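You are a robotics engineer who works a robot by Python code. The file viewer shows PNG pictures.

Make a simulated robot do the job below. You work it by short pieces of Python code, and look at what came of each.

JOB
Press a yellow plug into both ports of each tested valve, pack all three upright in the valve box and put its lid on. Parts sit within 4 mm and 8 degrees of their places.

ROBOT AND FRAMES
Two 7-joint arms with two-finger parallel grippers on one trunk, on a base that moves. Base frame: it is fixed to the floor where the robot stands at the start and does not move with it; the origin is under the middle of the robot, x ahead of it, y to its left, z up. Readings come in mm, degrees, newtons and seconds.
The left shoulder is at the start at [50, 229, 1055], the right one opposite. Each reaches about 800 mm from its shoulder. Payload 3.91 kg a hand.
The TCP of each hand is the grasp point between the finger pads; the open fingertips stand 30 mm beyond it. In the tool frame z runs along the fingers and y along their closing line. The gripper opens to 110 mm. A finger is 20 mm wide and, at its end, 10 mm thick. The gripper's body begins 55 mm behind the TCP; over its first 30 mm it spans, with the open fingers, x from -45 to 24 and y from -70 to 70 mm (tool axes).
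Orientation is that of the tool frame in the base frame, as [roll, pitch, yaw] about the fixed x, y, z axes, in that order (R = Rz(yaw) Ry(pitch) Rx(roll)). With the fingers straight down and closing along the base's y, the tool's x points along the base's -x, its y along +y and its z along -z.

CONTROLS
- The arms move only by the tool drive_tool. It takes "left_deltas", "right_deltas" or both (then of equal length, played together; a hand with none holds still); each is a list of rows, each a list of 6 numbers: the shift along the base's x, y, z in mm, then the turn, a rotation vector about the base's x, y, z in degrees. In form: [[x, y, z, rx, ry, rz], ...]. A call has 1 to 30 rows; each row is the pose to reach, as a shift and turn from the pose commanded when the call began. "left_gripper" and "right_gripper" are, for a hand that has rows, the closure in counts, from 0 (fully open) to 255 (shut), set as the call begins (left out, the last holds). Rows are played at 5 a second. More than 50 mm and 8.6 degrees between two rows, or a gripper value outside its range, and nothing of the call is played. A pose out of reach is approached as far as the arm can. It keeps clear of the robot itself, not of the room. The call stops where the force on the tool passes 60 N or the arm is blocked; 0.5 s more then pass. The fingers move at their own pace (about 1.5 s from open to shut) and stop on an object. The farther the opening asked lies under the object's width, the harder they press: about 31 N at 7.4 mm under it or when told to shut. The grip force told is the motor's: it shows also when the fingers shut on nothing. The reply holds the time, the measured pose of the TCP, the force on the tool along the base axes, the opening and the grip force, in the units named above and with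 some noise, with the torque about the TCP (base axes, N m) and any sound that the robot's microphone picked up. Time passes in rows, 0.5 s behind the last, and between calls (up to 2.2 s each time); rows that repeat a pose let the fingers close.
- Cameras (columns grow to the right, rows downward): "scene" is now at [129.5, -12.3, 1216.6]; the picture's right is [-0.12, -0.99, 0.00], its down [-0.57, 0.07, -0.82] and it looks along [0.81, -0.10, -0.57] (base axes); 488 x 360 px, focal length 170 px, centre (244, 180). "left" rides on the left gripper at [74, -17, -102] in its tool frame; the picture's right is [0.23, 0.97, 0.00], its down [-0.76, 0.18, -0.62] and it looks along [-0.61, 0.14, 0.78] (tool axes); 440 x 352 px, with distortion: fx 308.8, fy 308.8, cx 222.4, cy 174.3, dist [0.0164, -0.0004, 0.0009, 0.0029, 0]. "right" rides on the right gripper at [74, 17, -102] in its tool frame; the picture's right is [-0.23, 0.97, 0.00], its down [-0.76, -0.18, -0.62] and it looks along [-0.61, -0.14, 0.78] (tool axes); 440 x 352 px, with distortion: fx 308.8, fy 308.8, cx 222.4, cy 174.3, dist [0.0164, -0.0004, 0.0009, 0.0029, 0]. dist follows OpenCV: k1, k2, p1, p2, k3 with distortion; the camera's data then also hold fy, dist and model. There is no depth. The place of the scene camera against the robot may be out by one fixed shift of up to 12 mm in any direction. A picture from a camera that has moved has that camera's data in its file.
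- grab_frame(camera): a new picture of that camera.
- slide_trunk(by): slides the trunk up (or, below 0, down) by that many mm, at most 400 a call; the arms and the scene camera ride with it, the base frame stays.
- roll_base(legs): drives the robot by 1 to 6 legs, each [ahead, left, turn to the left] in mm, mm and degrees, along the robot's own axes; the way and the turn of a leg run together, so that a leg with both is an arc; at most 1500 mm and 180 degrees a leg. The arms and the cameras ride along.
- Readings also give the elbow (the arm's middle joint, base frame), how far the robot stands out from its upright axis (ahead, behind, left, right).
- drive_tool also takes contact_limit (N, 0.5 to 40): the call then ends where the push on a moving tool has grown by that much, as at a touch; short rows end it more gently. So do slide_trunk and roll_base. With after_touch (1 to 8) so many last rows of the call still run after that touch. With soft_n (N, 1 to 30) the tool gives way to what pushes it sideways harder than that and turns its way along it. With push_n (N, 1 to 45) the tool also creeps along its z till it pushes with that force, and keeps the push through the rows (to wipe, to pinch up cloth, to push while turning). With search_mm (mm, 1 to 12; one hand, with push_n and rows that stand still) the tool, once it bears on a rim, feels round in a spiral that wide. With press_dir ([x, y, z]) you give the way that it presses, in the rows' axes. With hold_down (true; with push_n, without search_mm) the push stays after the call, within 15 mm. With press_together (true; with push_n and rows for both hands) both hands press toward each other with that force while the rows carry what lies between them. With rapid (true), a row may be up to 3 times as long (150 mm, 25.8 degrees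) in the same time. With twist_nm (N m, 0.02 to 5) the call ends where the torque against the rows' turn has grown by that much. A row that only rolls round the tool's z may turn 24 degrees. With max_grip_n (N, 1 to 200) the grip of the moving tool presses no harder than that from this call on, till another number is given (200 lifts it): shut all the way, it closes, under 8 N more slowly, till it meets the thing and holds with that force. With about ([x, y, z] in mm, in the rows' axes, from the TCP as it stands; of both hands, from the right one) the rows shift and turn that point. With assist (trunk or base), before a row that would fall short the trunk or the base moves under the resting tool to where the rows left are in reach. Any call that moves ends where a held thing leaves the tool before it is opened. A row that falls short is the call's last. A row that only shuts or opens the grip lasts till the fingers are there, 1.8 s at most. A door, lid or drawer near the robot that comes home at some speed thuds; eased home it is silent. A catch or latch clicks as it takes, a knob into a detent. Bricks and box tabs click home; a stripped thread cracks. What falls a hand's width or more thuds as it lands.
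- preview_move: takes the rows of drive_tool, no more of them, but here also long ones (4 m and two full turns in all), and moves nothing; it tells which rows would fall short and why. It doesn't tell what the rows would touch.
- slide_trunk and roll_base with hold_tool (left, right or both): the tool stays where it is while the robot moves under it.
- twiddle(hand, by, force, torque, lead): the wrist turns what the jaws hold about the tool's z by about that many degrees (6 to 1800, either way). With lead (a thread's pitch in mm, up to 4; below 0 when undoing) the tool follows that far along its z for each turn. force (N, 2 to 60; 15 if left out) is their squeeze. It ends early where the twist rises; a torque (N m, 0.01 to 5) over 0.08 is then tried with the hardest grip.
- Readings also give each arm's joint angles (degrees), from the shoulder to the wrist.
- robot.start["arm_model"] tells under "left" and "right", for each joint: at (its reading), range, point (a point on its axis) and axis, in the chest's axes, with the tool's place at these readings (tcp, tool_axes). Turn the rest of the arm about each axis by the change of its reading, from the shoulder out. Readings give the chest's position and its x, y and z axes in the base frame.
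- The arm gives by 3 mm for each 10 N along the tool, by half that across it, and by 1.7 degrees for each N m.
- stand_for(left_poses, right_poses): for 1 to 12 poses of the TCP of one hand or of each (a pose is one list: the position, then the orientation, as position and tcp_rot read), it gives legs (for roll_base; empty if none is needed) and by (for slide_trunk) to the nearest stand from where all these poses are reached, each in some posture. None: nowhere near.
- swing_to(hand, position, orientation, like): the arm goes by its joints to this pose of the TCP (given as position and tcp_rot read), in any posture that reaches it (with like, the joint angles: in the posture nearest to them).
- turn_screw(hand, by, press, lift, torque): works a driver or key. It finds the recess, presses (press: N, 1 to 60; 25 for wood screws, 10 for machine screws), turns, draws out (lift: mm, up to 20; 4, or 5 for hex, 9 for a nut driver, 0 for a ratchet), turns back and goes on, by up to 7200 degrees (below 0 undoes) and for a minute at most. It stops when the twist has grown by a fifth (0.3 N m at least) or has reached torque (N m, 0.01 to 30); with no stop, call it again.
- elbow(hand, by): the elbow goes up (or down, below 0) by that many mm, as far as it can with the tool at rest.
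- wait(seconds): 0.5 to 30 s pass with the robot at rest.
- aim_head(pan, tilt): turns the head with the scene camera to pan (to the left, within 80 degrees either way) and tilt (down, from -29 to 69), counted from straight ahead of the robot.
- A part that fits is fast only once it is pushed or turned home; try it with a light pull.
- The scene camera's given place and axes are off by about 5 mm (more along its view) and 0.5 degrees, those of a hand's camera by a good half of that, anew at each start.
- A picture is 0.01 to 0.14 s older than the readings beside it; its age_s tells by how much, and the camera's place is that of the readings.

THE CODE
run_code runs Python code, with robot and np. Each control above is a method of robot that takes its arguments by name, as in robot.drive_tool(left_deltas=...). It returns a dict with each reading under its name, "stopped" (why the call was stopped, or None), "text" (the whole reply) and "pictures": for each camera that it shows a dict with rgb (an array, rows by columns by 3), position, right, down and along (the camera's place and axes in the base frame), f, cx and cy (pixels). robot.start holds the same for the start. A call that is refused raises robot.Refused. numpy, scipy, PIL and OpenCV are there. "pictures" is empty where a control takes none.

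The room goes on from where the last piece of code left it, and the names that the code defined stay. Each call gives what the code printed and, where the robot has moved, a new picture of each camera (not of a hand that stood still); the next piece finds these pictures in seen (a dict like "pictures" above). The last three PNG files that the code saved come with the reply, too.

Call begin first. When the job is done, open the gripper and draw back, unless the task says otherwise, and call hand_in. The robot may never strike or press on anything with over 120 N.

Request:
begin()

```text
The code runs in /workdir/runs/start0.
t: 0.0
left_position: [313.9, 474.4, 1077.6]
left_tcp_rot: [179.9, 0.1, -180.0]
left_wrist_force: [-0.2, 0.7, 0.0]
left_wrist_torque: [0.02, 0.01, 0.01]
left_width: 109.8
left_grasp_force: 0.1
left_joint angles: [121.6, -13.1, 82.3, 101.3, 56.8, 97.3, 87.5]
left_elbow: [312.7, 179.2, 1221.0]
right_position: [389.9, -146.7, 1127.0]
right_tcp_rot: [179.8, -0.1, 179.9]
right_wrist_force: [0.1, -0.8, 0.0]
right_wrist_torque: [-0.03, 0.0, -0.03]
right_width: 110.0
right_grasp_force: 0.1
right_joint angles: [117.1, 35.4, -76.0, 96.5, -62.1, 115.2, -109.7]
right_elbow: [284.6, -392.7, 1180.1]
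trunk travel left (down, up): [-275.0, 228.0]
robot x, y, heading: [0.1, 0.3, -0.4]
stands out: [435.0, 295.0, 545.0, 460.0]
chest position: [0.0, 0.2, 1054.5]
chest axes: [[1.0, 0.0, 0.0], [0.0, 1.0, 0.0], [0.0, 0.0, 1.0]]
head pan, tilt: [-7.0, 34.8]
at 0 s; pictures: scene, right, left
```

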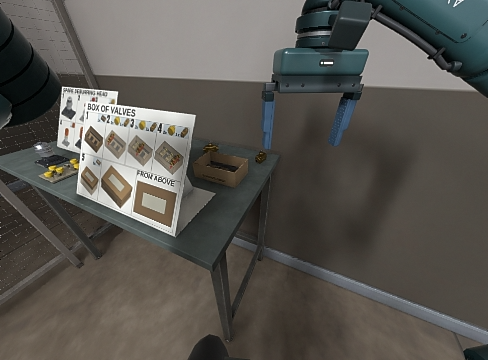

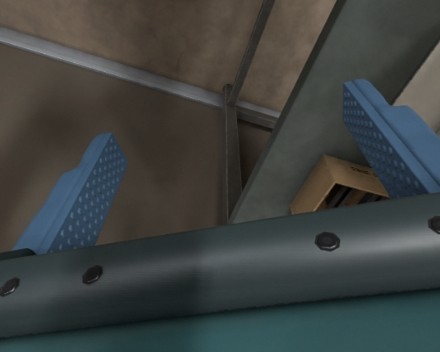

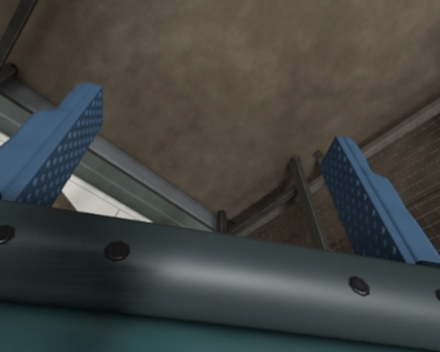

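```python
import numpy as np, cv2, json
from PIL import Image
print(robot.start.keys())
for k,v in robot.start.items():
    if k not in('pictures','text'): print(k, v)
def save(img,name,s=3,crop=None):
    a=img
    if crop: a=a[crop[1]:crop[3],crop[0]:crop[2]]
    Image.fromarray(a).resize((int(a.shape[1]*s),int(a.shape[0]*s)),Image.LANCZOS).save(name)
p=robot.start['pictures']['scene']
print({k:v for k,v in p.items() if k!='rgb'})
save(p['rgb'],'a.png',4,(0,60,300,260))
```

```text
dict_keys(['stopped', 'text', 't', 'left_position', 'left_tcp_rot', 'left_wrist_force', 'left_wrist_torque', 'left_width', 'left_grasp_force', 'left_joint angles', 'left_elbow', 'right_position', 'right_tcp_rot', 'right_wrist_force', 'right_wrist_torque', 'right_width', 'right_grasp_force', 'right_joint angles', 'right_elbow', 'trunk travel left (down, up)', 'robot x, y, heading', 'stands out', 'chest position', 'chest axes', 'head pan, tilt', 'pictures', 'arm_model'])
stopped None
t 0.0
left_position [313.9, 474.4, 1077.6]
left_tcp_rot [179.9, 0.1, -180.0]
left_wrist_force [-0.2, 0.7, 0.0]
left_wrist_torque [0.02, 0.01, 0.01]
left_width 109.8
left_grasp_force 0.1
left_joint angles [121.6, -13.1, 82.3, 101.3, 56.8, 97.3, 87.5]
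left_elbow [312.7, 179.2, 1221.0]
right_position [389.9, -146.7, 1127.0]
right_tcp_rot [179.8, -0.1, 179.9]
right_wrist_force [0.1, -0.8, 0.0]
right_wrist_torque [-0.03, 0.0, -0.03]
right_width 110.0
right_grasp_force 0.1
right_joint angles [117.1, 35.4, -76.0, 96.5, -62.1, 115.2, -109.7]
right_elbow [284.6, -392.7, 1180.1]
trunk travel left (down, up) [-275.0, 228.0]
robot x, y, heading [0.1, 0.3, -0.4]
stands out [435.0, 295.0, 545.0, 460.0]
chest position [0.0, 0.2, 1054.5]
chest axes [[1.0, 0.0, 0.0], [0.0, 1.0, 0.0], [0.0, 0.0, 1.0]]
head pan, tilt [-7.0, 34.8]
arm_model {'left': {'at': [121.55, -13.12, 82.27, 101.26, 56.76, 97.31, 87.51], 'range': [[-66.0, 170.0], [-23.0, 147.0], [-147.0, 147.0], [2.0, 144.0], [-164.0, 164.0], [-115.0, 115.0], [-172.0, 172.0]], 'point': [[50.0, 164.6, 0.0], [50.0, 229.0, 0.0], [127.2, 207.9, 47.4], [309.7, 177.9, 162.6], [322.3, 272.3, 185.9], [313.6, 474.5, 212.0], [313.7, 474.5, 157.0]], 'axis': [[0.0, -1.0, 0.0], [-0.5233, 0.0, 0.8522], [-0.8299, 0.227, -0.5096], [-0.5445, -0.1309, 0.8285], [0.043, -0.9908, -0.1283], [-0.9991, -0.0431, -0.0018], [-0.0018, -0.0012, 1.0]], 'slides': [False, False, False, False, False, False, False], 'tcp': [313.9, 474.7, 22.0], 'tool_axes': [[-1.0, 0.0004, -0.0018], [0.0004, 1.0, 0.0012], [0.0018, 0.0012, -1.0]]}, 'right': {'at': [117.11, 35.4, -76.05, 96.48, -62.1, 115.16, -109.69], 'range': [[-66.0, 170.0], [-23.0, 147.0], [-147.0, 147.0], [2.0, 144.0], [-164.0, 164.0], [-115.0, 115.0], [-172.0, 172.0]], 'point': [[50.0, -164.6, 0.0], [50.0, -229.0, 0.0], [117.5, -282.9, 34.5], [282.7, -392.8, 124.6], [327.4, -320.8, 173.9], [389.9, -147.1, 260.8], [389.8, -147.0, 205.8]], 'axis': [[0.0, -1.0, 0.0], [0.4557, 0.0, -0.8901], [0.7255, -0.5793, 0.3715], [-0.5666, -0.1965, 0.8002], [0.3061, 0.8514, 0.4259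], [-0.9412, 0.3378, 0.0013], [-0.0009, 0.0012, -1.0]], 'slides': [False, False, False, False, False, False, False], 'tcp': [389.7, -146.9, 70.8], 'tool_axes': [[-1.0, 0.001, 0.0009], [0.001, 1.0, 0.0012], [-0.0009, 0.0012, -1.0]]}}
{'position': array([ 129.5,  -12.3, 1216.6]), 'right': array([-0.122 , -0.9925,  0.    ]), 'down': array([-0.567 ,  0.0697, -0.8208]), 'along': array([ 0.8146, -0.1001, -0.5713]), 'f': 169.5, 'cx': 244.0, 'cy': 180.0, 'age_s': 0.046}
at 0 s; pictures: a.png
```

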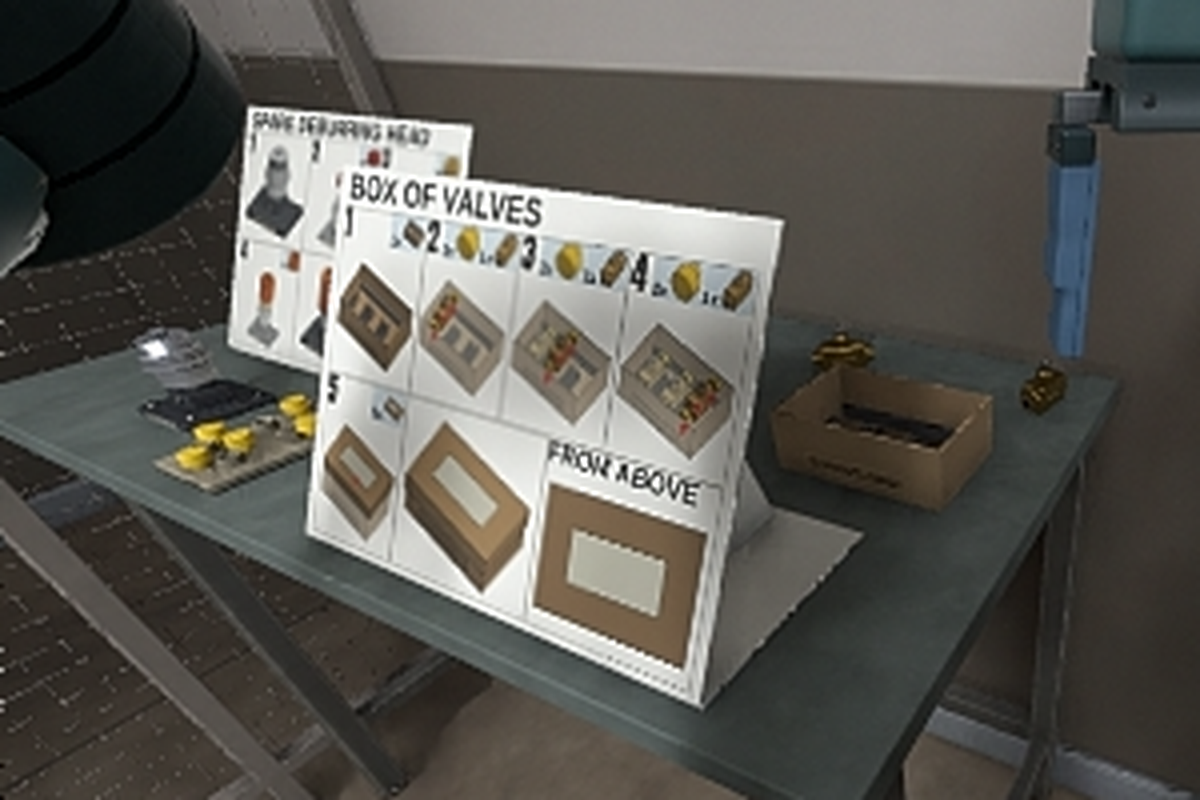

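```python
ims=[]
for pan,tilt in [(35,30),(75,30),(-60,35)]:
    r=robot.aim_head(pan=pan,tilt=tilt)
    p=robot.grab_frame(camera='scene')
    print(p.keys())
    pp=p['pictures']['scene']
    save(pp['rgb'],f'h{pan}.png',2.5)
    print({k:v for k,v in pp.items() if k!='rgb'})
r=robot.aim_head(pan=20,tilt=35)
print(r['text'])
```

```text
dict_keys(['stopped', 'text', 'taken', 'pictures'])
{'position': array([ 114.5,   59.5, 1225.2]), 'right': array([ 0.5729, -0.8196,  0.    ]), 'down': array([-0.4097, -0.2864, -0.8661]), 'along': array([ 0.7098,  0.4962, -0.4999]), 'f': 169.5, 'cx': 244.0, 'cy': 180.0, 'age_s': 0.036}
dict_keys(['stopped', 'text', 'taken', 'pictures'])
{'position': array([  56.3,  100.4, 1225.2]), 'right': array([ 0.9656, -0.2599,  0.    ]), 'down': array([-0.13  , -0.4828, -0.8661]), 'along': array([ 0.2251,  0.8363, -0.4999]), 'f': 169.5, 'cx': 244.0, 'cy': 180.0, 'age_s': 0.04}
dict_keys(['stopped', 'text', 'taken', 'pictures'])
{'position': array([  79.7,  -87.3, 1216.3]), 'right': array([-0.8663, -0.4995,  0.    ]), 'down': array([-0.2864,  0.4967, -0.8193]), 'along': array([ 0.4093, -0.7098, -0.5733]), 'f': 169.5, 'cx': 244.0, 'cy': 180.0, 'age_s': 0.044}
t: 7.5
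left_position: [313.9, 474.4, 1077.6]
left_tcp_rot: [179.9, 0.1, -180.0]
left_wrist_force: [-0.6, 0.3, -0.3]
left_wrist_torque: [-0.01, 0.04, 0.02]
left_width: 109.8
left_grasp_force: 0.1
left_joint angles: [121.6, -13.1, 82.3, 101.3, 56.8, 97.3, 87.5]
left_elbow: [312.7, 179.2, 1221.0]
right_position: [389.9, -146.6, 1127.0]
right_tcp_rot: [179.8, -0.1, 179.9]
right_wrist_force: [0.6, 0.8, -0.4]
right_wrist_torque: [0.0, 0.04, -0.01]
right_width: 110.0
right_grasp_force: 0.1
right_joint angles: [117.1, 35.4, -76.0, 96.5, -62.1, 115.2, -109.7]
right_elbow: [284.6, -392.7, 1180.1]
trunk travel left (down, up): [-275.0, 228.0]
robot x, y, heading: [0.1, 0.3, -0.4]
stands out: [435.0, 295.0, 545.0, 460.0]
chest position: [0.0, 0.2, 1054.5]
chest axes: [[1.0, 0.0, 0.0], [0.0, 1.0, 0.0], [0.0, 0.0, 1.0]]
head pan, tilt: [20.0, 35.0]
at 7 s; pictures: scene, h35.png, h75.png, h-60.png
```

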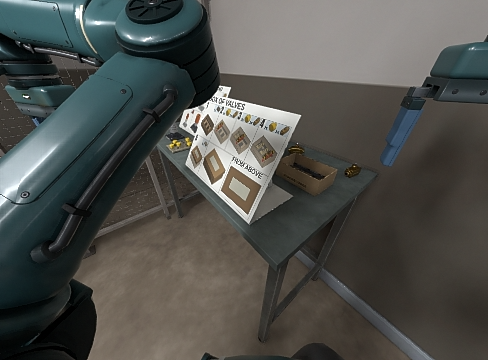

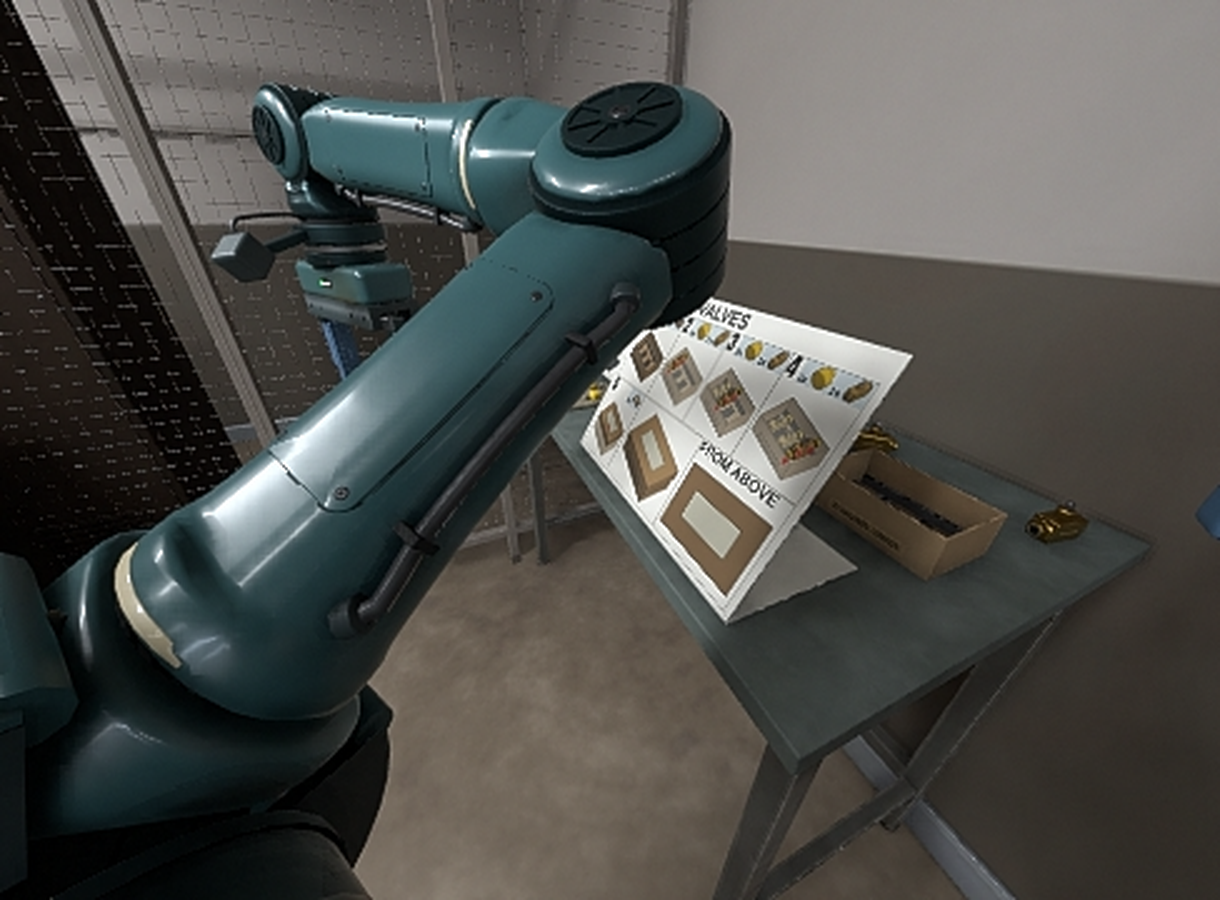

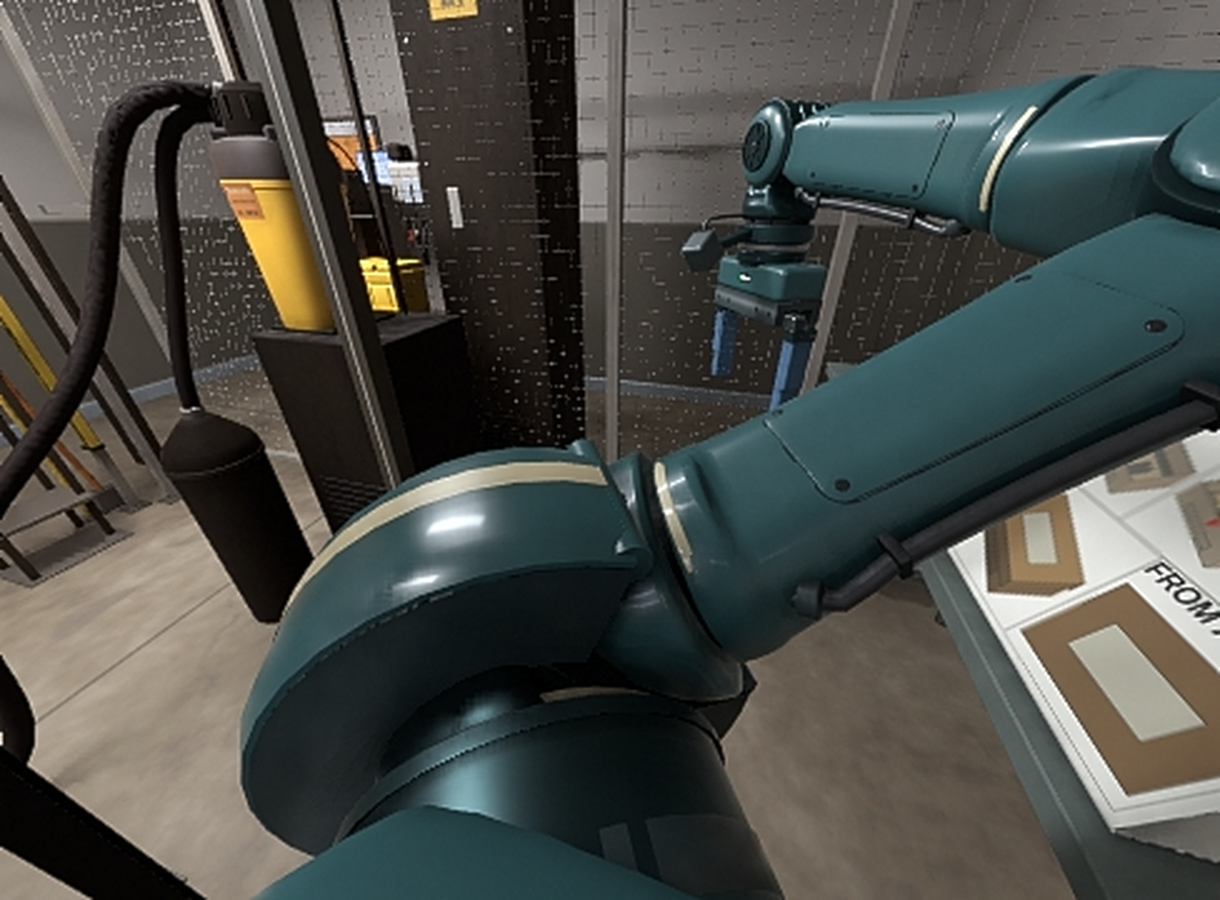

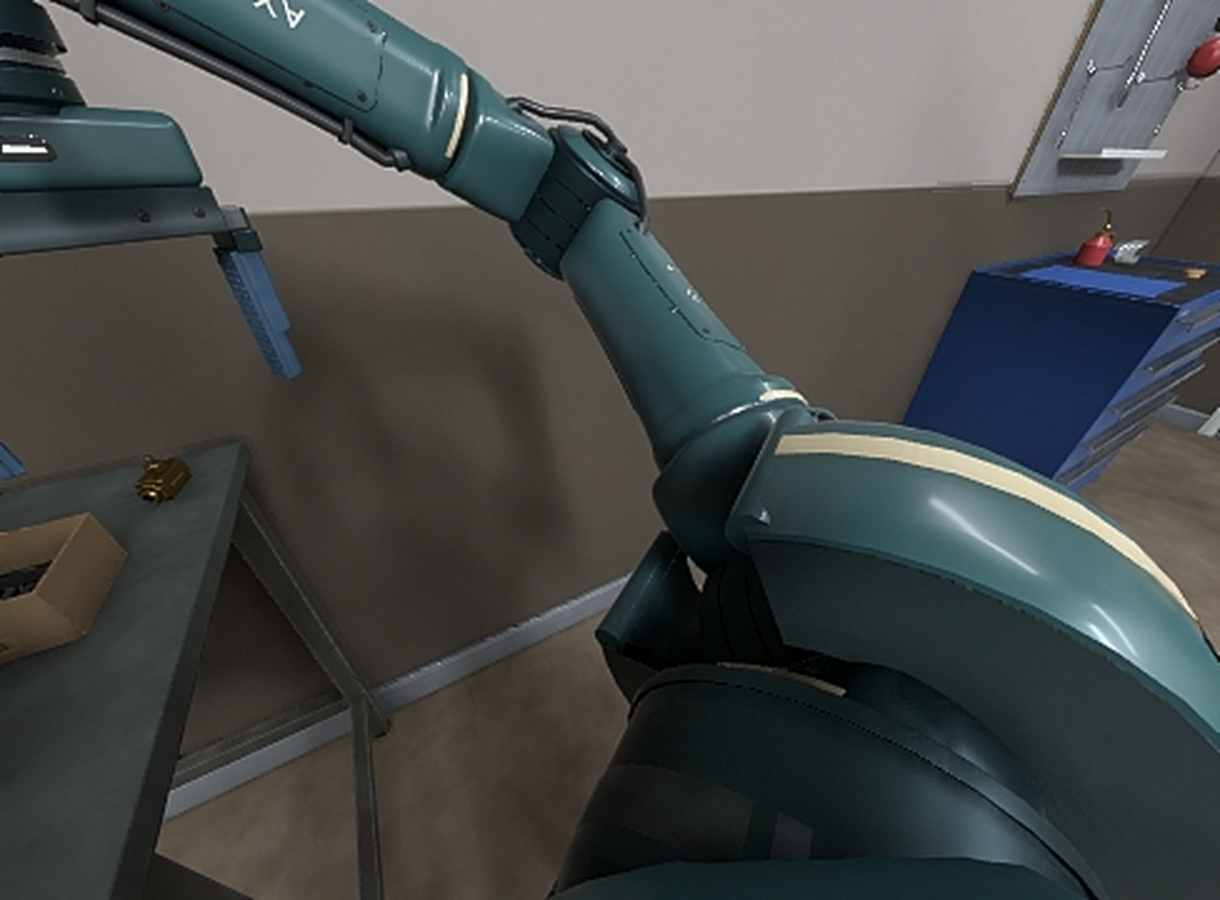

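```python
from scipy.spatial.transform import Rotation as Ro
np.set_printoptions(precision=1,suppress=True)
def ray(p,u,v):
    if 'dist' in p and p['dist'] is not None:
        K=np.array([[p['f'],0,p['cx']],[0,p.get('fy',p['f']),p['cy']],[0,0,1]])
        x,y=cv2.undistortPoints(np.array([[[u,v]]],float),K,np.array(p['dist'],float))[0,0]
    else:
        x,y=(u-p['cx'])/p['f'],(v-p['cy'])/p['f']
    d=np.array(p['along'])+x*np.array(p['right'])+y*np.array(p['down'])
    return np.array(p['position'],float),d/np.linalg.norm(d)
def onz(p,u,v,z):
    o,d=ray(p,u,v); return o+d*(z-o[2])/d[2]
def proj(p,P):
    P=np.atleast_2d(np.array(P,float))-np.array(p['position'])
    c=np.stack([P@p['right'],P@p['down'],P@p['along']],1)
    K=np.array([[p['f'],0,p['cx']],[0,p.get('fy',p['f']),p['cy']],[0,0,1]])
    D=np.array(p.get('dist',[0]*5),float)
    return cv2.projectPoints(c,np.zeros(3),np.zeros(3),K,D)[0][:,0,:]
def tri(obs):
    A=np.zeros((3,3));b=np.zeros(3)
    for p,u,v in obs:
        o,d=ray(p,u,v);M=np.eye(3)-np.outer(d,d);A+=M;b+=M@o
    X=np.linalg.solve(A,b)
    return X,[np.round(proj(p,X)[0]-[u,v],1) for p,u,v in obs]
p0=robot.start['pictures']['scene']
print(onz(p0,229,342,0),onz(p0,260,259,0),onz(p0,98,257,0),onz(p0,78,266,0))
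for z in (750,800,850,900):
    print(z,[onz(p0,u,v,z) for u,v in [(212,266),(280,154),(0,163),(60,141)]])
print({k:v for k,v in robot.start['pictures']['left'].items() if k!='rgb'})
```

```text
[383.9  36.5   0. ] [ 816.7 -218.     0. ] [ 982.7 1001.1    0. ] [ 925.7 1105.2    0. ]
750 [array([389.3,  45.6, 750. ]), array([1046.9, -349.2,  750. ]), array([1128.7, 1248.9,  750. ]), array([1444.1, 1160.5,  750. ])]
800 [array([361.5,  39.4, 800. ]), array([ 948.5, -313.1,  800. ]), array([1021.6, 1113.7,  800. ]), array([1303.2, 1034.8,  800. ])]
850 [array([333.6,  33.2, 850. ]), array([ 850.2, -277. ,  850. ]), array([914.5, 978.6, 850. ]), array([1162.4,  909.1,  850. ])]
900 [array([305.8,  27. , 900. ]), array([ 751.9, -240.9,  900. ]), array([807.5, 843.4, 900. ]), array([1021.5,  783.5,  900. ])]
{'position': array([ 241. ,  457.1, 1179.1]), 'right': array([-0.2,  1. ,  0. ]), 'down': array([0.8, 0.2, 0.6]), 'along': array([ 0.6,  0.1, -0.8]), 'f': 308.8, 'cx': 222.4, 'cy': 174.3, 'fy': 308.8, 'dist': array([ 0., -0.,  0.,  0.,  0.]), 'model': 'radial', 'age_s': 0.028}
at 7 s; pictures: none, as the robot has not moved
```

```python
np.set_printoptions(precision=2,suppress=True)
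r=robot.slide_trunk(by=225)
r=robot.aim_head(pan=5,tilt=42)
def grab(c): return robot.grab_frame(camera=c)['pictures'][c]
p1=grab('scene'); save(p1['rgb'],'a.png',4,(80,60,380,280))
print(r['text'])
```

```text
t: 11.9
left_position: [314.2, 473.7, 1302.5]
left_tcp_rot: [179.9, 0.1, -180.0]
left_wrist_force: [0.3, 0.0, -0.9]
left_wrist_torque: [-0.01, 0.04, -0.01]
left_width: 109.8
left_grasp_force: 0.0
left_joint angles: [121.7, -13.1, 82.3, 101.1, 56.6, 97.4, 87.6]
left_elbow: [308.1, 178.9, 1443.5]
right_position: [390.9, -147.0, 1350.8]
right_tcp_rot: [179.8, -0.1, 179.9]
right_wrist_force: [0.0, -0.6, 0.7]
right_wrist_torque: [0.01, -0.02, 0.01]
right_width: 110.0
right_grasp_force: 0.0
right_joint angles: [117.3, 35.3, -76.1, 96.3, -62.0, 115.3, -109.7]
right_elbow: [281.8, -391.7, 1402.0]
trunk travel left (down, up): [-500.0, 3.0]
robot x, y, heading: [0.1, 0.3, -0.4]
stands out: [435.0, 295.0, 545.0, 460.0]
chest position: [-0.1, -0.2, 1278.7]
chest axes: [[1.0, 0.0, 0.0], [0.0, 1.0, 0.0], [0.0, 0.0, 1.0]]
head pan, tilt: [5.2, 41.9]
at 12 s; pictures: scene, right, left, a.png
```

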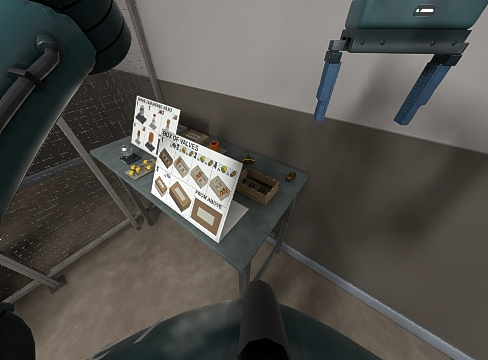

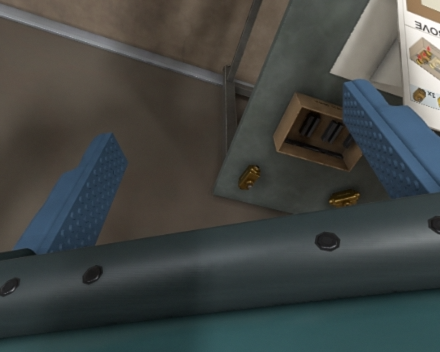

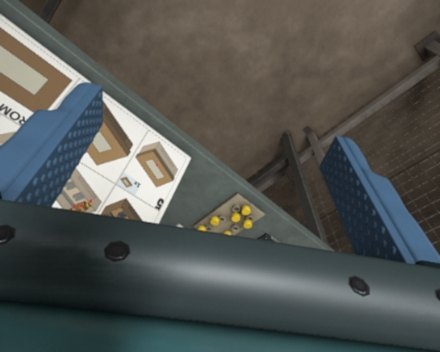

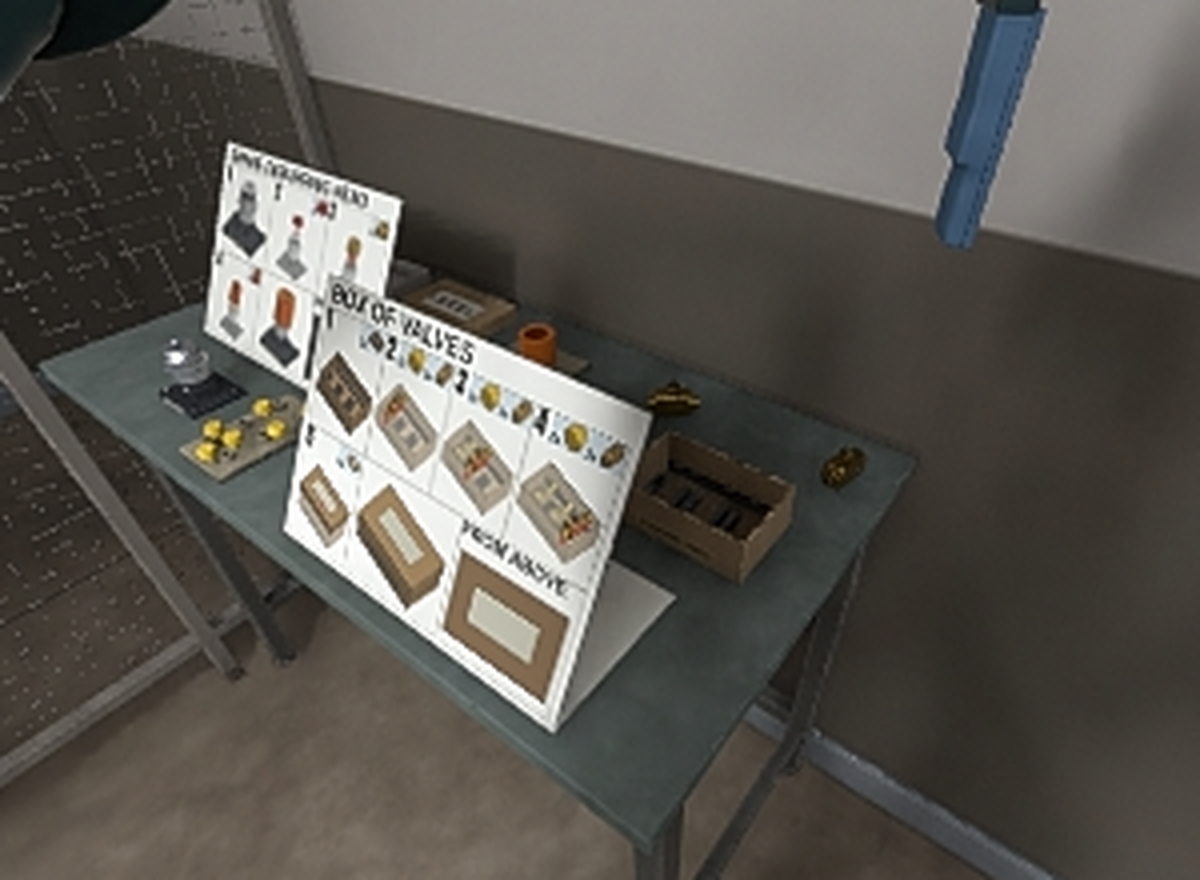

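```python
def c0(u,v): return (p0,u/4-.375,v/4+60-.375)
def c1(u,v): return (p1,u/4+80-.375,v/4+60-.375)
print('near',tri([(p0,212,266),c1(648,845)]))
print('farR',tri([c0(1122,380),c1(917,457)]))
print('card BR',tri([c0(703,707),c1(557,733)]))
print('card BL',tri([c0(306,533),c1(283,528)]))
print('card TR',tri([c0(785,219),c1(655,414)]))
print('card TL',tri([c0(341,170),c1(330,277)]))
print('card2 TL',tri([c0(248,105),c1(229,142)]))
print('card2 TR',tri([c0(474,125),c1(404,197)]))
print('card2 BL',tri([c0(226,345),c1(203,331)]))
print('foot',tri([c0(864,535),c1(677,599)]))
print('box BR',tri([c0(942,512),c1(741,585)]))
print('valve1',tri([c0(1044,388),c1(843,467)]))
print('valve2',tri([c0(843,352),c1(673,400)]))
print('tray',tri([c0(213,492),c1(219,482)]))
for n,(u,v) in dict(tblFL=(40,368),lid=(455,305),orange=(537,355)).items(): print(n,onz(*c1(u,v),760))
```

```text
near (array([329.17,  33.46, 857.06]), [array([-0.5,  0.3]), array([ 0.4, -0.1])])
farR (array([ 842.99, -273.84,  850.44]), [array([-0.3,  0. ]), array([0.3, 0.1])])
card BR (array([410.28, 122.93, 865.5 ]), [array([-0.1,  0. ]), array([ 0., -0.])])
card BL (array([640.23, 497.37, 853.38]), [array([-0.3,  0.2]), array([ 0.2, -0.1])])
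card TR (array([ 544.59,   48.12, 1118.09]), [array([-0.1,  0. ]), array([ 0.1, -0. ])])
card TL (array([ 757.67,  408.89, 1114.23]), [array([ 0.3, -0.1]), array([-0.2,  0.1])])
card2 TL (array([1181.55,  763.29, 1120.18]), [array([-0.1,  0. ]), array([ 0., -0.])])
card2 TR (array([ 982.84,  413.12, 1117.56]), [array([ 0.1, -0. ]), array([-0.1,  0. ])])
card2 BL (array([1054.43,  846.67,  863.15]), [array([-0.3,  0.1]), array([ 0.2, -0.1])])
foot (array([569.54,  27.92, 862.34]), [array([-0.1,  0. ]), array([ 0.1, -0. ])])
box BR (array([596.79, -38.7 , 859.31]), [array([-0.,  0.]), array([ 0., -0.])])
valve1 (array([ 781.36, -164.65,  877.59]), [array([-0.2,  0. ]), array([0.2, 0. ])])
valve2 (array([909.8,  57. , 875. ]), [array([-0.1,  0. ]), array([ 0.1, -0. ])])
tray (array([704.13, 611.11, 860.12]), [array([-0.5,  0.2]), array([ 0.3, -0.1])])
tblFL [1069.93 1216.67  760.  ]
lid [1371.87  542.89  760.  ]
orange [1194.48  330.12  760.  ]
at 12 s; pictures: none, as the robot has not moved
```

```python
TH=np.radians(-30.9); O=np.array([329.,33.,0]); EA=np.array([np.cos(TH),np.sin(TH),0]); EB=np.array([-np.sin(TH),np.cos(TH),0]); EZ=np.array([0,0,1.])
RT=np.stack([EA,EB,EZ],1)
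def T2W(a,b,z): return O+a*EA+b*EB+z*EZ
def W2T(P): return (np.array(P)-O)@RT
S={}
def upd(r):
    for k,v in r.items():
        if k not in('pictures',): S[k]=v
    if r.get('stopped'): print('STOPPED:',r['stopped'])
    return r
def Rm(rpy): return Ro.from_euler('xyz',rpy,degrees=True).as_matrix()
def rpy(R): return Ro.from_matrix(R).as_euler('xyz',degrees=True)
def pose(h): return np.array(S[h+'_position'],float),Rm(S[h+'_tcp_rot'])
def Rz(d): return Ro.from_euler('z',d,degrees=True).as_matrix()
def Rax(ax,d): return Ro.from_rotvec(np.array(ax,float)/np.linalg.norm(ax)*np.radians(d)).as_matrix()
D0=np.diag([-1.,1,-1])
def Rdown(yaw,lean=0):
    # yaw: world heading of the view; lean>0: fingers lean ahead, <0: fingers lean back (camera looks straighter down)
    return Rz(yaw)@Rax([0,1,0],-lean)@D0
def rows_to(h,P,R=None,step=40,rstep=7,hold=1,nmin=1):
    p,R0=pose(h)
    if R is None: R=R0
    if P is None: P=p
    d=np.array(P)-p; rv=Ro.from_matrix(R@R0.T).as_rotvec(degrees=True)
    n=int(max(nmin,np.ceil(np.linalg.norm(d)/step),np.ceil(np.linalg.norm(rv)/rstep)))
    rows=[list(map(float,np.r_[d*i/n,rv*i/n])) for i in range(1,n+1)]
    return rows+[rows[-1]]*hold
def brief(h):
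    p,R=pose(h)
    print(h,'T',W2T(p).round(1),'W',p,'rpy',S[h+'_tcp_rot'],'F',S[h+'_wrist_force'],'w',S[h+'_width'],'g',S[h+'_grasp_force'],'elbT',W2T(S[h+'_elbow']).round(0))
def move(h,P=None,R=None,grip=None,step=40,rstep=7,hold=1,quiet=False,nmin=1,**kw):
    rows=rows_to(h,P,R,step,rstep,hold,nmin)
    assert len(rows)<=30,len(rows)
    a={h+'_deltas':rows}
    if grip is not None: a[h+'_gripper']=int(grip)
    r=upd(robot.drive_tool(**a,**kw))
    p,R1=pose(h)
    if not quiet: brief(h)
    if P is not None and np.linalg.norm(p-P)>3: print('  off by',(p-P).round(1))
    return r
def prev(h,P,R=None):
    r=robot.preview_move(**{h+'_deltas':rows_to(h,P,R,hold=0)}); print(r['text']); return r
upd(robot.aim_head(pan=-80,tilt=35)); save(grab('scene')['rgb'],'a.png',2)
upd(robot.aim_head(pan=80,tilt=45)); save(grab('scene')['rgb'],'b.png',2)
upd(robot.aim_head(pan=0,tilt=69)); save(grab('scene')['rgb'],'c.png',2)
```

```text
at 19 s; pictures: scene, a.png, b.png, c.png
```

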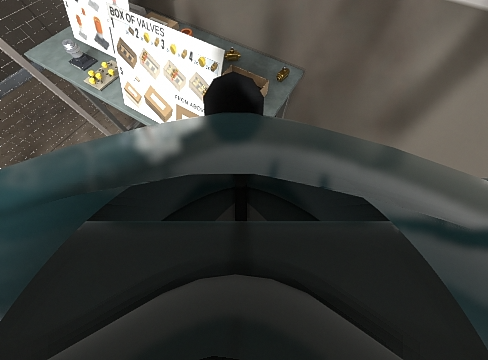

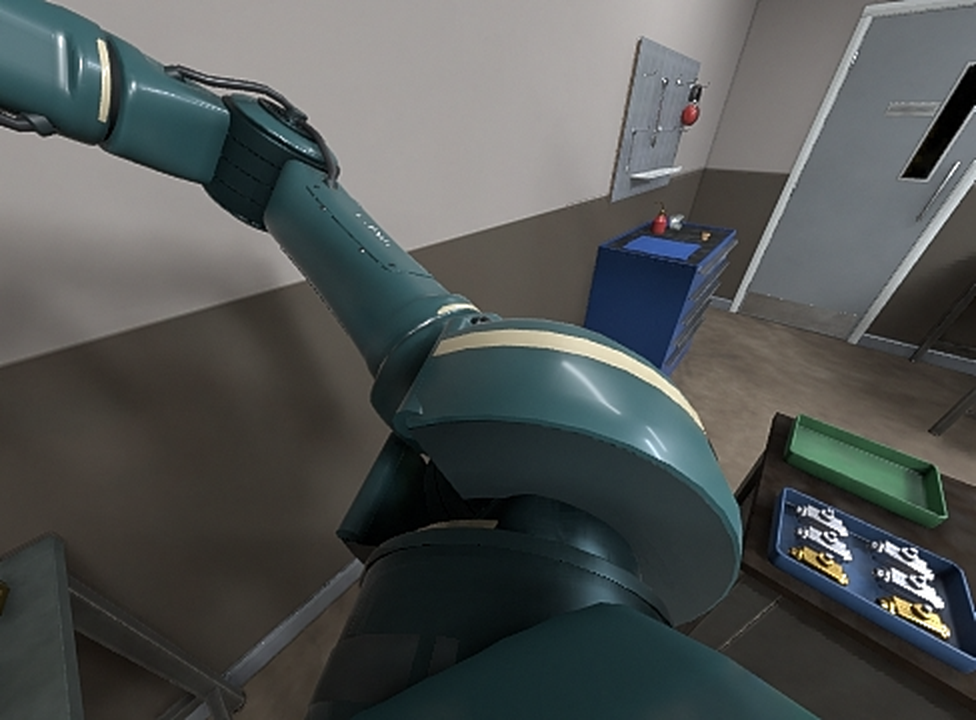

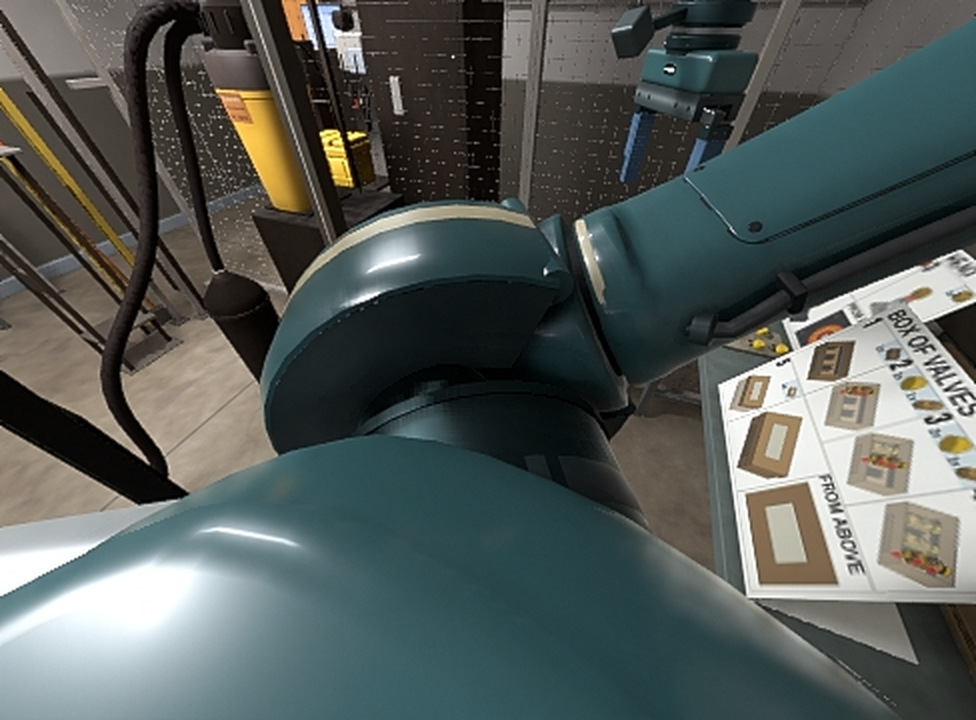

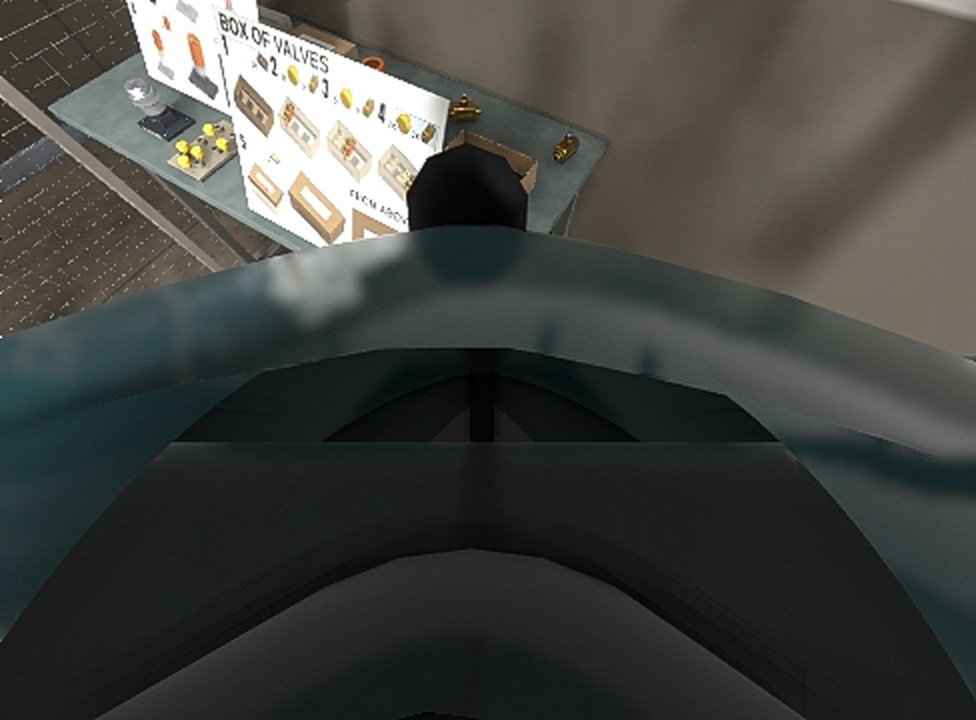

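```python
upd(robot.aim_head(pan=-80,tilt=40)); pA=grab('scene'); save(pA['rgb'],'a.png',5,(330,130,488,330))
upd(robot.aim_head(pan=0,tilt=35))
prev('right',np.array([200,-520,1330]),Rdown(-110))
prev('left',np.array([150,520,1300]),Rdown(110))
```

```text
right hand would fall short: row 9, 10, 11, 12, 13, 14, 15, 16 (row 9: joint 1, 6 at its end (1 is at the shoulder); short by 10.0 mm and 2.0 degrees; another posture of the arm reaches the last pose; with assist the robot looks for a place from which the rows are in reach)
every row is in reach
at 23 s; pictures: scene, a.png
```

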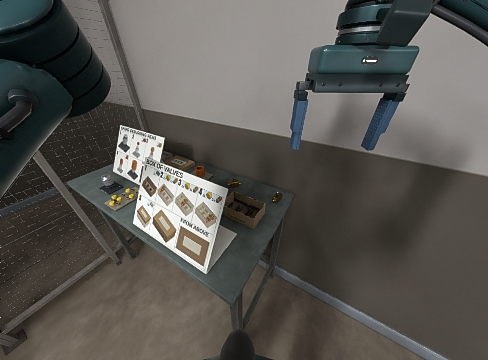

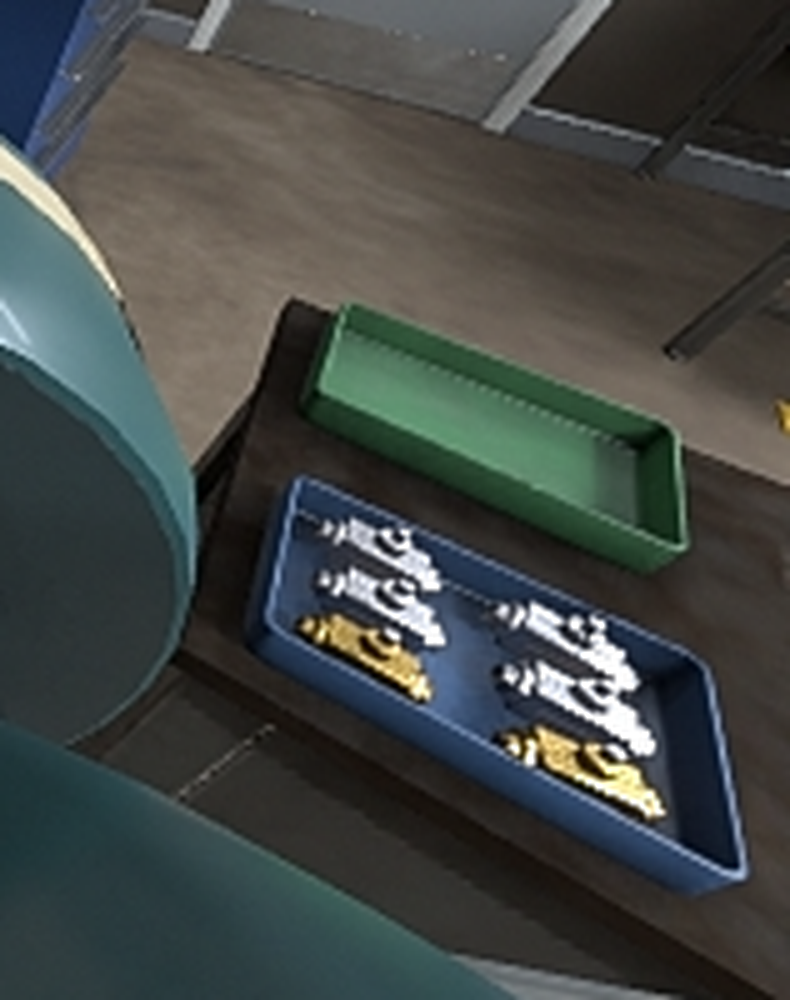

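```python
for z in (700,800,900):
    print(z,[W2T(onz(pA,330+u/5,130+v/5,z)).round(0) for u,v in [(290,300),(180,650),(770,995),(790,485)]])
print('robot T',W2T([0,0,0]))
move('left',np.array([150,520,1300]),Rdown(110))
pl=grab('left'); save(pl['rgb'][::-1,::-1],'a.png',2)
```

```text
700 [array([ -350., -1428.,   700.]), array([-351., -851.,  700.]), array([-697., -854.,  700.]), array([ -775., -1439.,   700.])]
800 [array([ -326., -1267.,   800.]), array([-328., -770.,  800.]), array([-626., -772.,  800.]), array([ -693., -1277.,   800.])]
900 [array([ -303., -1107.,   900.]), array([-304., -688.,  900.]), array([-555., -690.,  900.]), array([ -611., -1115.,   900.])]
robot T [-265.36 -197.27    0.  ]
left T [-404.4  325.8 1301.9] W [ 149.3  520.2 1301.9] rpy [-179.7, 0.1, -69.8] F [-0.2, -1.0, -0.3] w 109.8 g 0.1 elbT [-134.  221. 1408.]
at 26 s; pictures: scene, left, a.png
```

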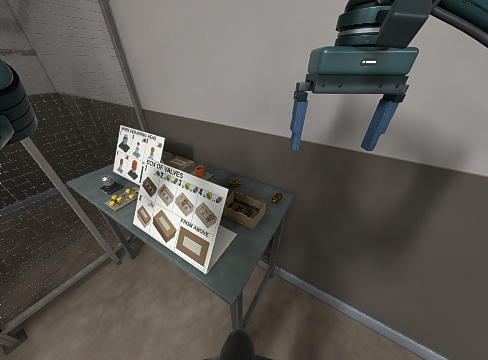

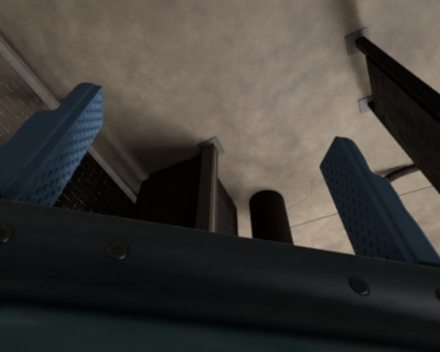

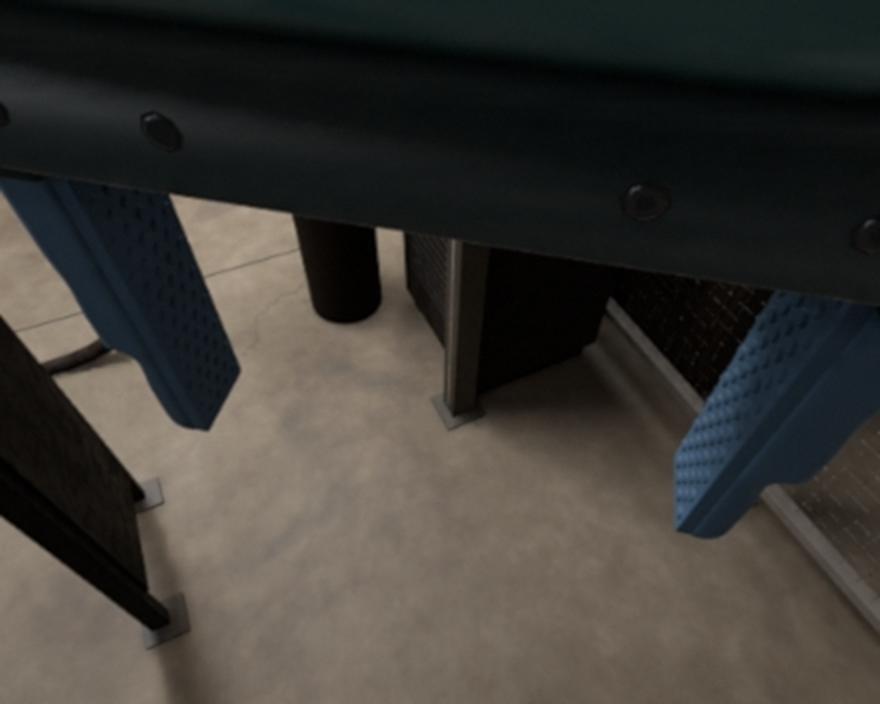

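```python
for n,(u,v) in dict(post=(209,146),s1=(356,42),s2=(366,104),cyl=(266,191),fence1=(0,42),fence2=(135,196),cab=(147,178)).items(): print(n,W2T(onz(pl,u,v,0)).round(0))
ps=seen['scene']
for n,(u,v) in dict(f1=(5,332),f2=(120,263),wall1=(275,275),wall2=(440,355),legN=(237,330),legFR=(271,276),legFL=(132,257)).items(): print(n,W2T(onz(ps,u,v,0)).round(0))
move('left',np.array([100,520,1300]),Rdown(175))
pl2=grab('left'); save(pl2['rgb'][::-1,::-1],'a.png',2)
```

```text
post [-1130.   765.     0.]
s1 [-930.  -48.    0.]
s2 [-1244.   -37.     0.]
cyl [-1567.   603.     0.]
fence1 [-262. 1335.    0.]
fence2 [-1258.  1345.     0.]
cab [-1171.  1196.     0.]
f1 [-665. 1375.    0.]
f2 [ -27. 1208.    0.]
wall1 [574.   9.   0.]
wall2 [  649. -1018.     0.]
legN [120.  88.   0.]
legFR [550.  34.   0.]
legFL [  59. 1172.    0.]
left T [-420.9  314.4 1299.6] W [ 129.3  518.9 1299.6] rpy [180.0, 0.0, -45.2] F [0.0, 0.1, 0.1] w 109.8 g 0.2 elbT [-157.  265. 1356.]
  off by [29.3 -1.1 -0.4]
at 28 s; pictures: scene, left, a.png
```

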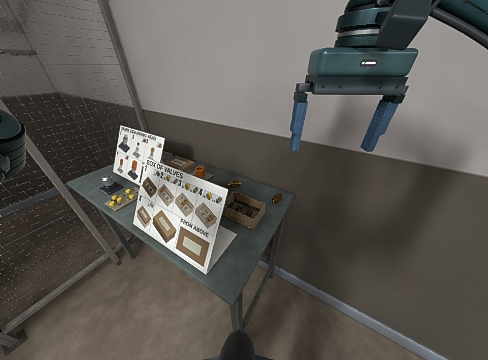

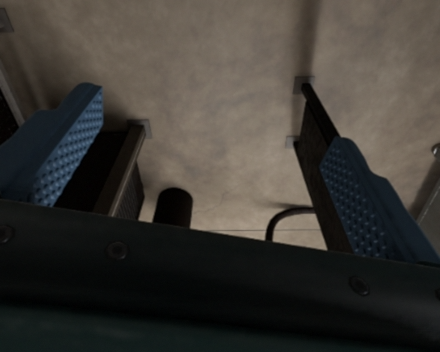

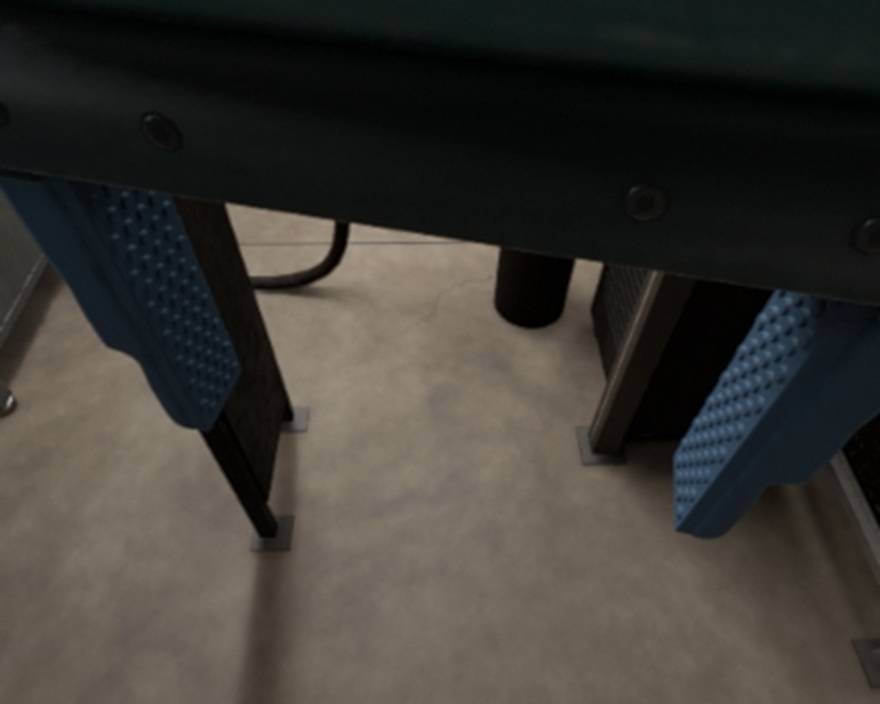

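```python
move('left',np.array([300,420,1290]),Rdown(20))
move('left',np.array([300,330,1250]),Rdown(0,-45))
pl=grab('left'); save(pl['rgb'][::-1,::-1],'a.png',2)
print(S['stands out'],S['left_joint angles'])
```

```text
left T [-223.3  318.4 1289.7] W [ 300.9  420.9 1289.7] rpy [179.9, -0.1, -160.2] F [-0.3, 0.1, -0.3] w 109.8 g 0.1 elbT [ -63.   75. 1412.]
left T [-207.   288.6 1271. ] W [ 299.6  386.9 1271. ] rpy [178.2, -19.0, -167.5] F [-0.2, 0.9, -0.5] w 109.8 g 0.1 elbT [ -39.   77. 1325.]
  off by [-0.4 56.9 21. ]
[435.0, 295.0, 460.0, 460.0] [96.9, -23.5, 65.0, 107.9, 53.4, 115.0, 94.3]
at 32 s; pictures: scene, left, a.png
```

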